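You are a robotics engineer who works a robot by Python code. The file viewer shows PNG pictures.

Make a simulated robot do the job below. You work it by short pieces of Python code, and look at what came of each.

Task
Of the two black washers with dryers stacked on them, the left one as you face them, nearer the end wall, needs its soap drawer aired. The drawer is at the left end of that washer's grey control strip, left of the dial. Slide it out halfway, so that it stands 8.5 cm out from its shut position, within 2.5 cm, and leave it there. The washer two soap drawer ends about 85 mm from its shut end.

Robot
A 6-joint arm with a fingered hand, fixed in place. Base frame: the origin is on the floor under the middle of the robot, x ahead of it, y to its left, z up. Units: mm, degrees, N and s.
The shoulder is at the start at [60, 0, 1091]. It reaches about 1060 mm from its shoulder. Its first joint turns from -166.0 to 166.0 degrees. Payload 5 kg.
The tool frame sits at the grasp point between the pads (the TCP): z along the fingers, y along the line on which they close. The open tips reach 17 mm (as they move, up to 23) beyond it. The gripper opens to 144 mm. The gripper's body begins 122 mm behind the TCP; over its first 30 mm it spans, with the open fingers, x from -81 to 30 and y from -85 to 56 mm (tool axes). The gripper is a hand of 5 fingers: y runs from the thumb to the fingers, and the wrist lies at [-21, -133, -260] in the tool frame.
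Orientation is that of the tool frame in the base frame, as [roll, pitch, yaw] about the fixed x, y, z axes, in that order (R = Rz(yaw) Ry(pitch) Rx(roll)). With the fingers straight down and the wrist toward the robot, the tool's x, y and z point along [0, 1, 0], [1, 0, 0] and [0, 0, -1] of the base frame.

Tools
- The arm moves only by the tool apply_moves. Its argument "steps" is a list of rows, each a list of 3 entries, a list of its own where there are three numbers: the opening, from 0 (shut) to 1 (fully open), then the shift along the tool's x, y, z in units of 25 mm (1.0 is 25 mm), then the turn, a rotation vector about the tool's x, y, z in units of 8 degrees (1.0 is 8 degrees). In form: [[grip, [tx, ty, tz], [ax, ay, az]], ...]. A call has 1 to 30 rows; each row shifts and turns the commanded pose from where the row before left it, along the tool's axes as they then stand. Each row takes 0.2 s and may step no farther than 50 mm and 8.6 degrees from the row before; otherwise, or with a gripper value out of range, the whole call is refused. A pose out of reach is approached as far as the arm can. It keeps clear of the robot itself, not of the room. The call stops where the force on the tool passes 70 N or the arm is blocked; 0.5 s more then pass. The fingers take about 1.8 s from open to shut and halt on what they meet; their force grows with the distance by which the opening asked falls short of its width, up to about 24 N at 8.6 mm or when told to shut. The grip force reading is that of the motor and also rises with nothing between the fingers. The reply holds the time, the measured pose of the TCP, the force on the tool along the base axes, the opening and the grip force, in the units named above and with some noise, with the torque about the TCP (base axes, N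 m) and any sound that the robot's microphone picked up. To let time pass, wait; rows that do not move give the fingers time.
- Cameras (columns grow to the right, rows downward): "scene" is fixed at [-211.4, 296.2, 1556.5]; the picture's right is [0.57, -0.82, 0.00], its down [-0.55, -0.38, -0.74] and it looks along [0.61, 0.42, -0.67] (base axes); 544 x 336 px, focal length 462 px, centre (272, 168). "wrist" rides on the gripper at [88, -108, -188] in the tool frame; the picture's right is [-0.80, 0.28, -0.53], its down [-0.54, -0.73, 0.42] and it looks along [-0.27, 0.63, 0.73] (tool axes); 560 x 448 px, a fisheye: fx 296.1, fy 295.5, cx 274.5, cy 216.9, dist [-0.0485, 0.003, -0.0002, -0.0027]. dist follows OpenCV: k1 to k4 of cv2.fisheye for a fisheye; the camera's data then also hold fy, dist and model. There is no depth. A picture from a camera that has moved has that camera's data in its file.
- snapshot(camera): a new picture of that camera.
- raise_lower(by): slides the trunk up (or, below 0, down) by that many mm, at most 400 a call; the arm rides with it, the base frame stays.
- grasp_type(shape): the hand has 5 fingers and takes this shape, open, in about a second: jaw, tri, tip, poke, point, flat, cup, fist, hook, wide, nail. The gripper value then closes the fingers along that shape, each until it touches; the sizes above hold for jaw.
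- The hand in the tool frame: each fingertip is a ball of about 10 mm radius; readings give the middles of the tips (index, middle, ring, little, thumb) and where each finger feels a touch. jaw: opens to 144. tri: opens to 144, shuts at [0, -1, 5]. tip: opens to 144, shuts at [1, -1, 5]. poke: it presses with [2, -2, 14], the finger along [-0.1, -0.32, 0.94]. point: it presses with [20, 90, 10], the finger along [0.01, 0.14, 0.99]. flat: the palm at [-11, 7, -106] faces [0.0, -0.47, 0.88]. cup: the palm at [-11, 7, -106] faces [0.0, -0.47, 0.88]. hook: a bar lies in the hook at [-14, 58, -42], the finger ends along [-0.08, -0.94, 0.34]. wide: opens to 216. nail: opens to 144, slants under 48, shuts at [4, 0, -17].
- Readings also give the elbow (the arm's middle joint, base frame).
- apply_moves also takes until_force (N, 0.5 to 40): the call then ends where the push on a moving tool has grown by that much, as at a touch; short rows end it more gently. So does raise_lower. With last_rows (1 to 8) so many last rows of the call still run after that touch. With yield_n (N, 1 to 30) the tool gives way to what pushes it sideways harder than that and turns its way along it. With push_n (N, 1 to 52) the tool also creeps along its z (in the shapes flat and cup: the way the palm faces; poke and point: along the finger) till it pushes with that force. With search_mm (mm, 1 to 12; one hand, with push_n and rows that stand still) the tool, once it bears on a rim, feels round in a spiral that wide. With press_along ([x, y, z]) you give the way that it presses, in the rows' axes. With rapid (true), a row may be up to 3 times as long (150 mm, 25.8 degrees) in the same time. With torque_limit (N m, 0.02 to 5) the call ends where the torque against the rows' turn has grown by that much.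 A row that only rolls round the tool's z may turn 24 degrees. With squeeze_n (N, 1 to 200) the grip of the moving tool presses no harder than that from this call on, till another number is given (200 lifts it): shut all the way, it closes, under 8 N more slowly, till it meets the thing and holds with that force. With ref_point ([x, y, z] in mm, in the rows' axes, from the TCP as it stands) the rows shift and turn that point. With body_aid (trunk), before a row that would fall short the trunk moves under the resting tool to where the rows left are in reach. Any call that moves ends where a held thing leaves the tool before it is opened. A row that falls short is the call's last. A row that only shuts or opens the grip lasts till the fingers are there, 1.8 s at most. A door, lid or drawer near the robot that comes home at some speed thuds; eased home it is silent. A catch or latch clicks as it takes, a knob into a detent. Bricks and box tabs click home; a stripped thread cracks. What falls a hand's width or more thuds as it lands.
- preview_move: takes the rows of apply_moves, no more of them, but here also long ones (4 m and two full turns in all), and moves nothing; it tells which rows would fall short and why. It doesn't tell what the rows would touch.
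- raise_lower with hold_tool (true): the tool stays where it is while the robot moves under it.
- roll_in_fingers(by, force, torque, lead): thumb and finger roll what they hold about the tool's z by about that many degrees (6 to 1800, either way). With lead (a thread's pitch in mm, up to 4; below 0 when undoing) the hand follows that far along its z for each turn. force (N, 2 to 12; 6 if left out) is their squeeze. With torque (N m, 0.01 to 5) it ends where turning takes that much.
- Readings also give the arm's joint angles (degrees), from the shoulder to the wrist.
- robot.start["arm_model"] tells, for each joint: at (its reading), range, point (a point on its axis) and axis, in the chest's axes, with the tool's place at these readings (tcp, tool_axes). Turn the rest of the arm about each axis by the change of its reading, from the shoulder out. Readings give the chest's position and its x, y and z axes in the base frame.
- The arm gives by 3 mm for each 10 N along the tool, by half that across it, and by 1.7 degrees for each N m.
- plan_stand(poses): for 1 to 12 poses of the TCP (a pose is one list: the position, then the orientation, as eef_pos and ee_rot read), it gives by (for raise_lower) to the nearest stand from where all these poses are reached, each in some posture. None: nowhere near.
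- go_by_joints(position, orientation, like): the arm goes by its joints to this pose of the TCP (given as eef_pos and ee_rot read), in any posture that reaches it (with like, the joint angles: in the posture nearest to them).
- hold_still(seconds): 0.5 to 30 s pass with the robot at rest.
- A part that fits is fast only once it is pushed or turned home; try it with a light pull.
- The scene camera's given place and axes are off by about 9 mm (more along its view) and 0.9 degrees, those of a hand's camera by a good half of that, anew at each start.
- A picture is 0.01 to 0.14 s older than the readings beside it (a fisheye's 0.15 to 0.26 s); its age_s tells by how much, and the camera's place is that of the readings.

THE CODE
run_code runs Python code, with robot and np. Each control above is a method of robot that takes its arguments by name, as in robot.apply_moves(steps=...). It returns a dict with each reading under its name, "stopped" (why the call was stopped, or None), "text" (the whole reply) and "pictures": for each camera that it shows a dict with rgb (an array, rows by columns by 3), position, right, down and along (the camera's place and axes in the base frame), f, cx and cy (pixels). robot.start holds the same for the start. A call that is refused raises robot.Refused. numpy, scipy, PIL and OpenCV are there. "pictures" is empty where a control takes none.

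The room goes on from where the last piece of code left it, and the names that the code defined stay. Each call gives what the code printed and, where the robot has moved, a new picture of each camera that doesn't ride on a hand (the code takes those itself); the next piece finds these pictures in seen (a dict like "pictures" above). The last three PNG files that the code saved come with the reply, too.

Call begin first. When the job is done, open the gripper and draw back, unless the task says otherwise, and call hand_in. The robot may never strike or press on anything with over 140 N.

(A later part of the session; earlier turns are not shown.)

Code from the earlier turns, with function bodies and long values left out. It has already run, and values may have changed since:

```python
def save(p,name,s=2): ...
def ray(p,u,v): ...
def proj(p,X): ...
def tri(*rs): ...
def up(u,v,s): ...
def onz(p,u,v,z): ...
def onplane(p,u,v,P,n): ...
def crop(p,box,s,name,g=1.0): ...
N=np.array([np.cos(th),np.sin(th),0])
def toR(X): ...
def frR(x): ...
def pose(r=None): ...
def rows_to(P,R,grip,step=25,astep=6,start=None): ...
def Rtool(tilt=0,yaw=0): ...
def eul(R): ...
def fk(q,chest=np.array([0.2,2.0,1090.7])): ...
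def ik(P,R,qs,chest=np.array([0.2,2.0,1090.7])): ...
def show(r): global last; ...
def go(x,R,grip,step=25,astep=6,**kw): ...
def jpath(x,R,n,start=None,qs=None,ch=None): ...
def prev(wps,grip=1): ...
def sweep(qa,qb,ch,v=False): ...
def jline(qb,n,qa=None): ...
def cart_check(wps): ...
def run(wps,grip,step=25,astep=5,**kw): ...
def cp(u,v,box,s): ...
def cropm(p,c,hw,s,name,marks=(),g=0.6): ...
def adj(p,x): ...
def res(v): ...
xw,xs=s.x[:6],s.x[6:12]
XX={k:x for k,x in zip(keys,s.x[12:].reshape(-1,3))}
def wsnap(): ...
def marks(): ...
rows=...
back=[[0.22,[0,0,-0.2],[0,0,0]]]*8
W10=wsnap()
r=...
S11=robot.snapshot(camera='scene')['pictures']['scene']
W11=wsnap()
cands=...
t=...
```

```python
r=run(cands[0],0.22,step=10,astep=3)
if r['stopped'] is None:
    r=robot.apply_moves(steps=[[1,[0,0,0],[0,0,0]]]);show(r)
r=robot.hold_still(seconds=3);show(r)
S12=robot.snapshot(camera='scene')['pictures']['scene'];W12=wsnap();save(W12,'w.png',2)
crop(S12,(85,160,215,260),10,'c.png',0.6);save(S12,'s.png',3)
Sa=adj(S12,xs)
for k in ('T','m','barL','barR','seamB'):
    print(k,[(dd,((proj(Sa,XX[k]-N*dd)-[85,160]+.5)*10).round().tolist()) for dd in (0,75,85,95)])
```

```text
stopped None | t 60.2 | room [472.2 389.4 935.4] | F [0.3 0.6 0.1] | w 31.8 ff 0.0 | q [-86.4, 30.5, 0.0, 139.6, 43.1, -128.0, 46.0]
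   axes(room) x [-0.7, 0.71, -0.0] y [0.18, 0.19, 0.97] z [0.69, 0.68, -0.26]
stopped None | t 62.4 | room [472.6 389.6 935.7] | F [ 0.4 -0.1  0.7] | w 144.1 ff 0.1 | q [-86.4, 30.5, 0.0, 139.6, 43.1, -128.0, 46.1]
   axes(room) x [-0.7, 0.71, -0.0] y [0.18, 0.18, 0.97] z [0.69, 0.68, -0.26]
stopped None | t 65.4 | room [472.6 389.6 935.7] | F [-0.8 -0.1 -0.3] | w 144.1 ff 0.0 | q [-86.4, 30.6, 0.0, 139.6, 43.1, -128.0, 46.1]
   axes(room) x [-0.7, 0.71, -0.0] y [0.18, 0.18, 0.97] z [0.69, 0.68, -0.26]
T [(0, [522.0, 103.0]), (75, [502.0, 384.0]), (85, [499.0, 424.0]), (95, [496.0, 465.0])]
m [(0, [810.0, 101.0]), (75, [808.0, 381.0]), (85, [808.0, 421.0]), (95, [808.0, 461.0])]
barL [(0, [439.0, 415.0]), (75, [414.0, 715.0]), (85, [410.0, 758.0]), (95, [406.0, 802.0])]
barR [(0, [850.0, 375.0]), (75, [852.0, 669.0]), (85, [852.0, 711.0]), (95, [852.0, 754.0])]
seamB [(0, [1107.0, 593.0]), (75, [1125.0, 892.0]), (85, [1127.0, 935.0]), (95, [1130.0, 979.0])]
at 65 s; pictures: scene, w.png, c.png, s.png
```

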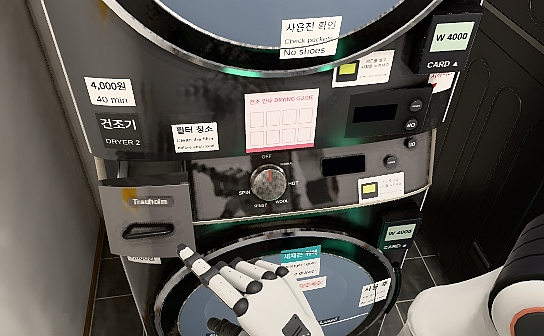

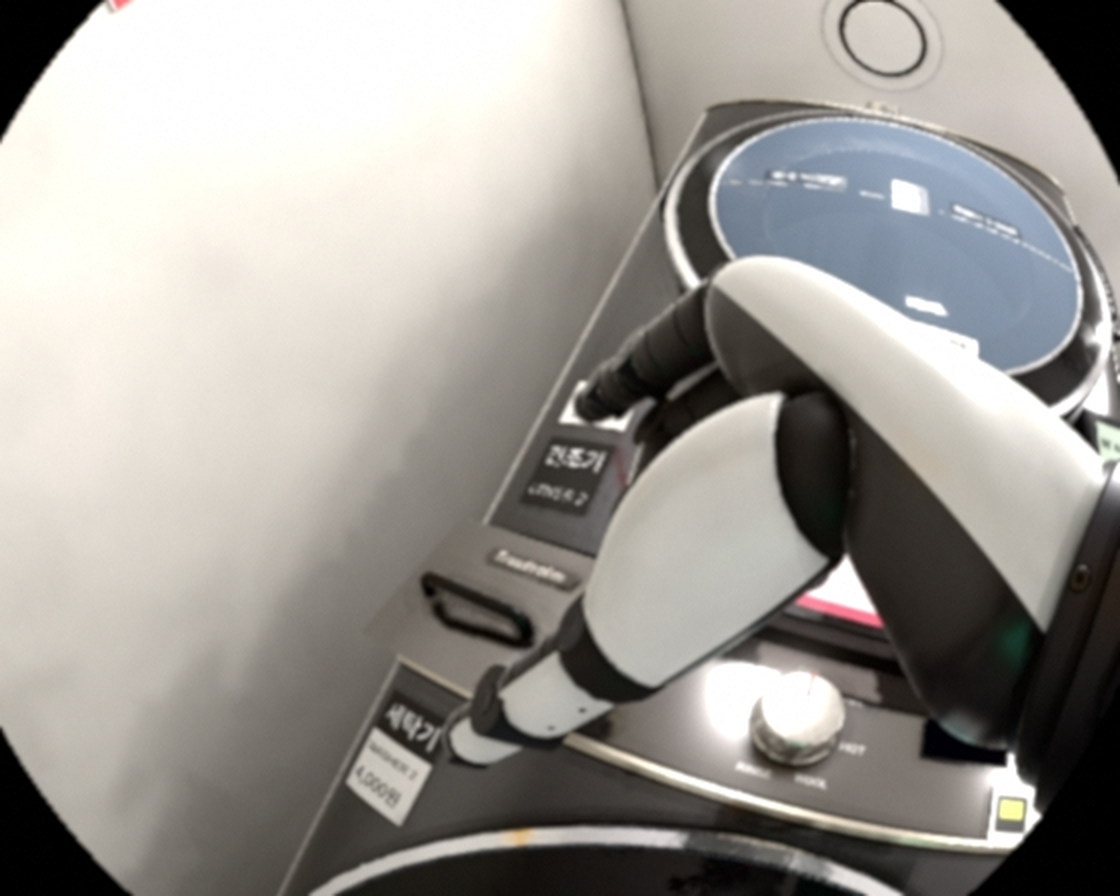

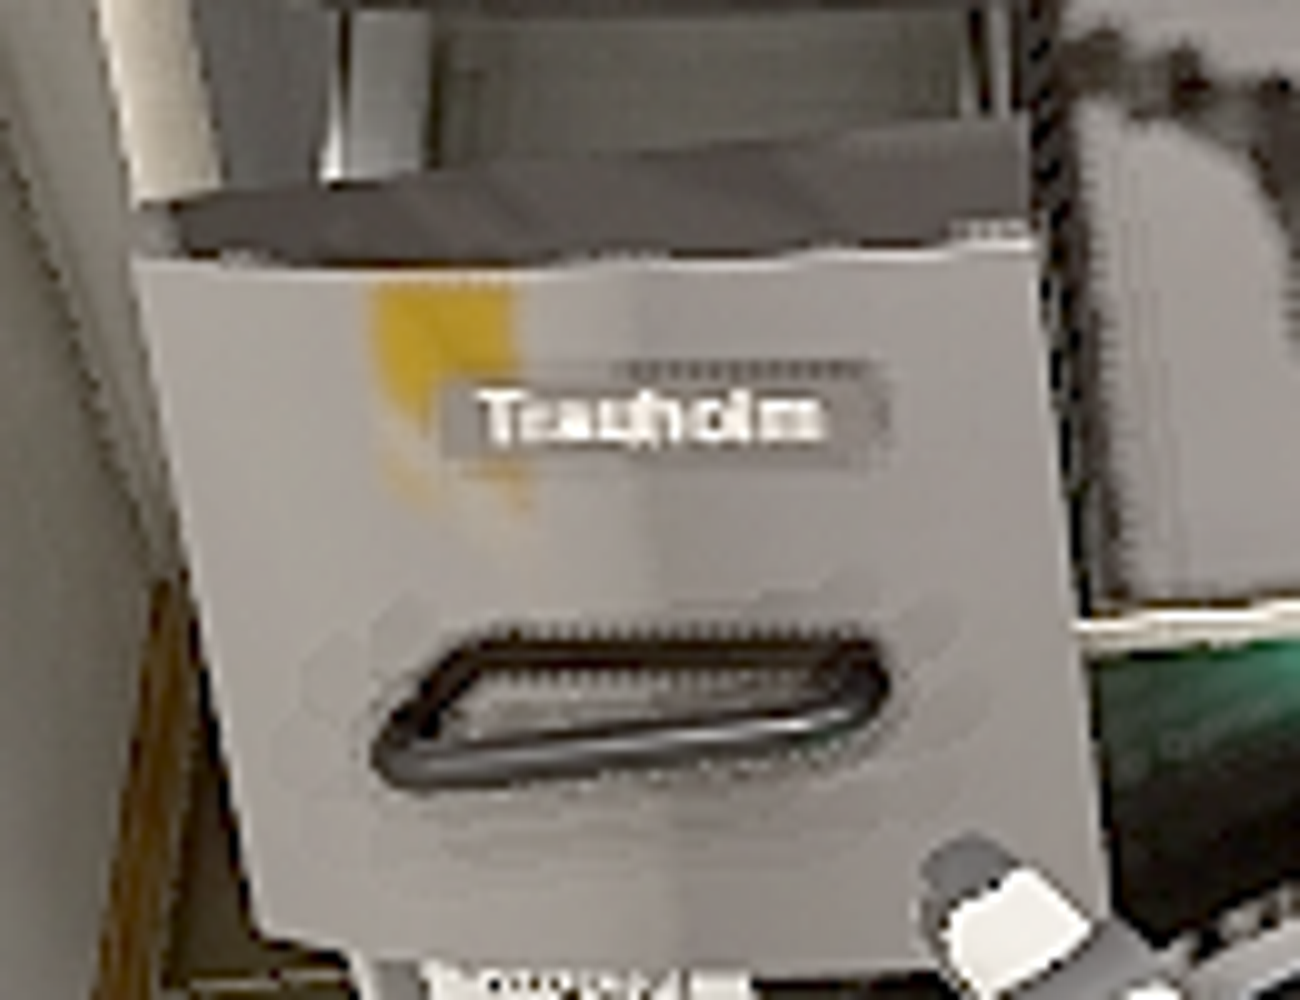

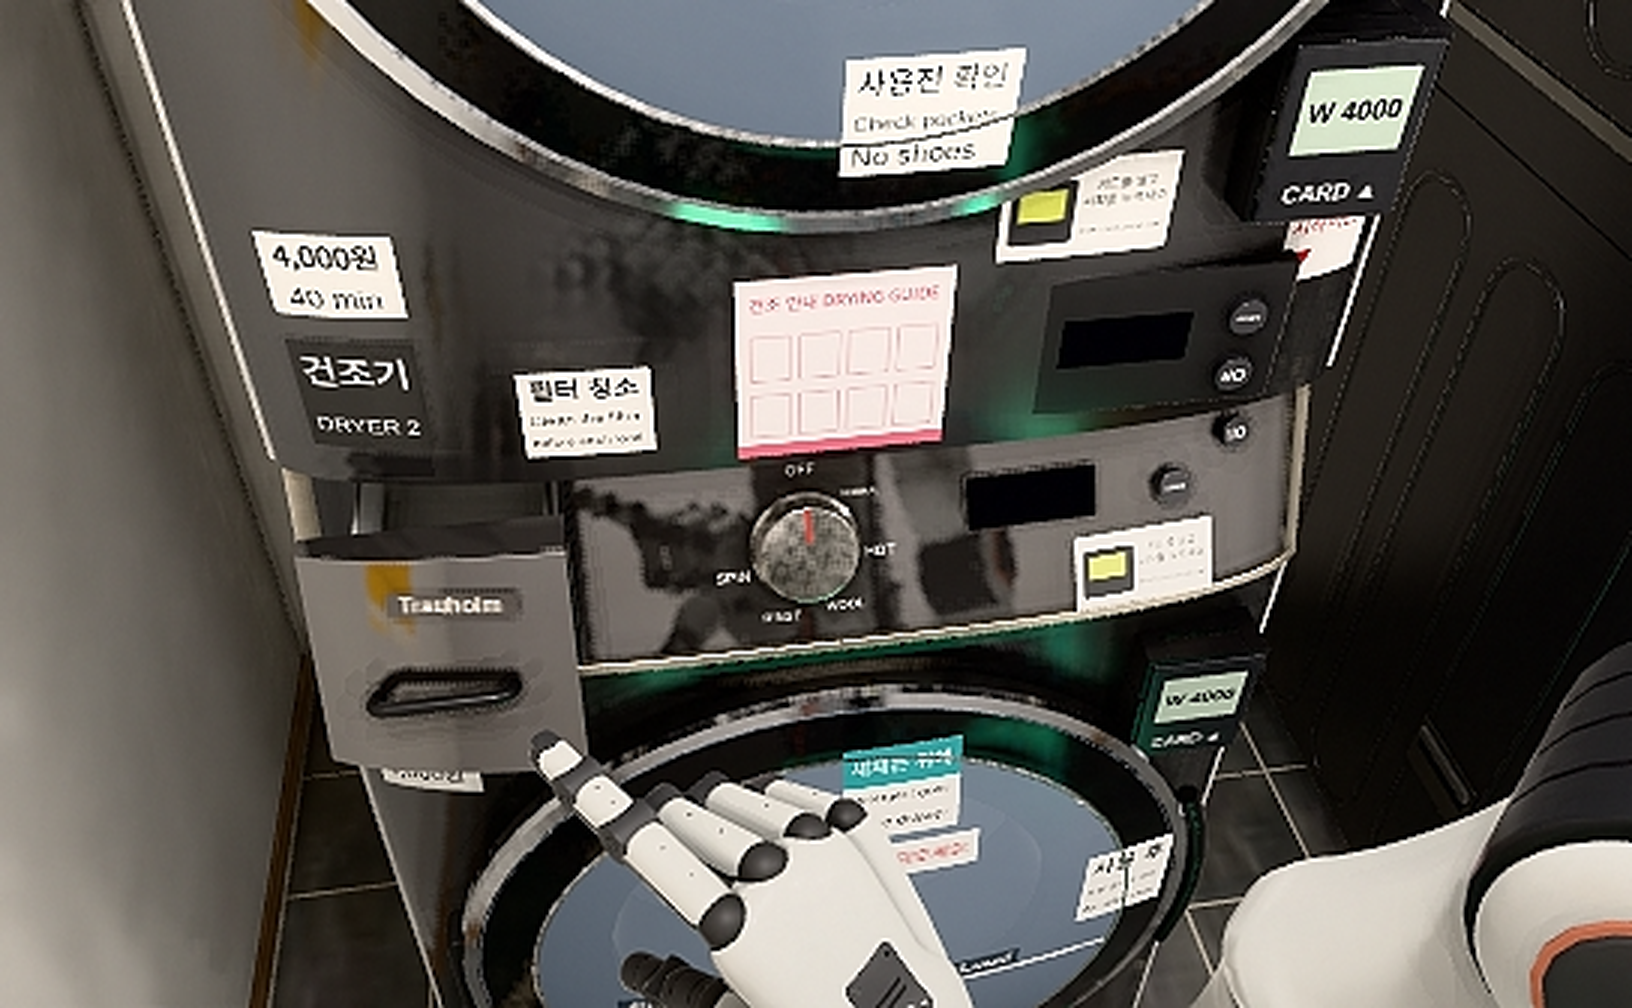

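Request:
hand_in()

```text
Handed in.
```

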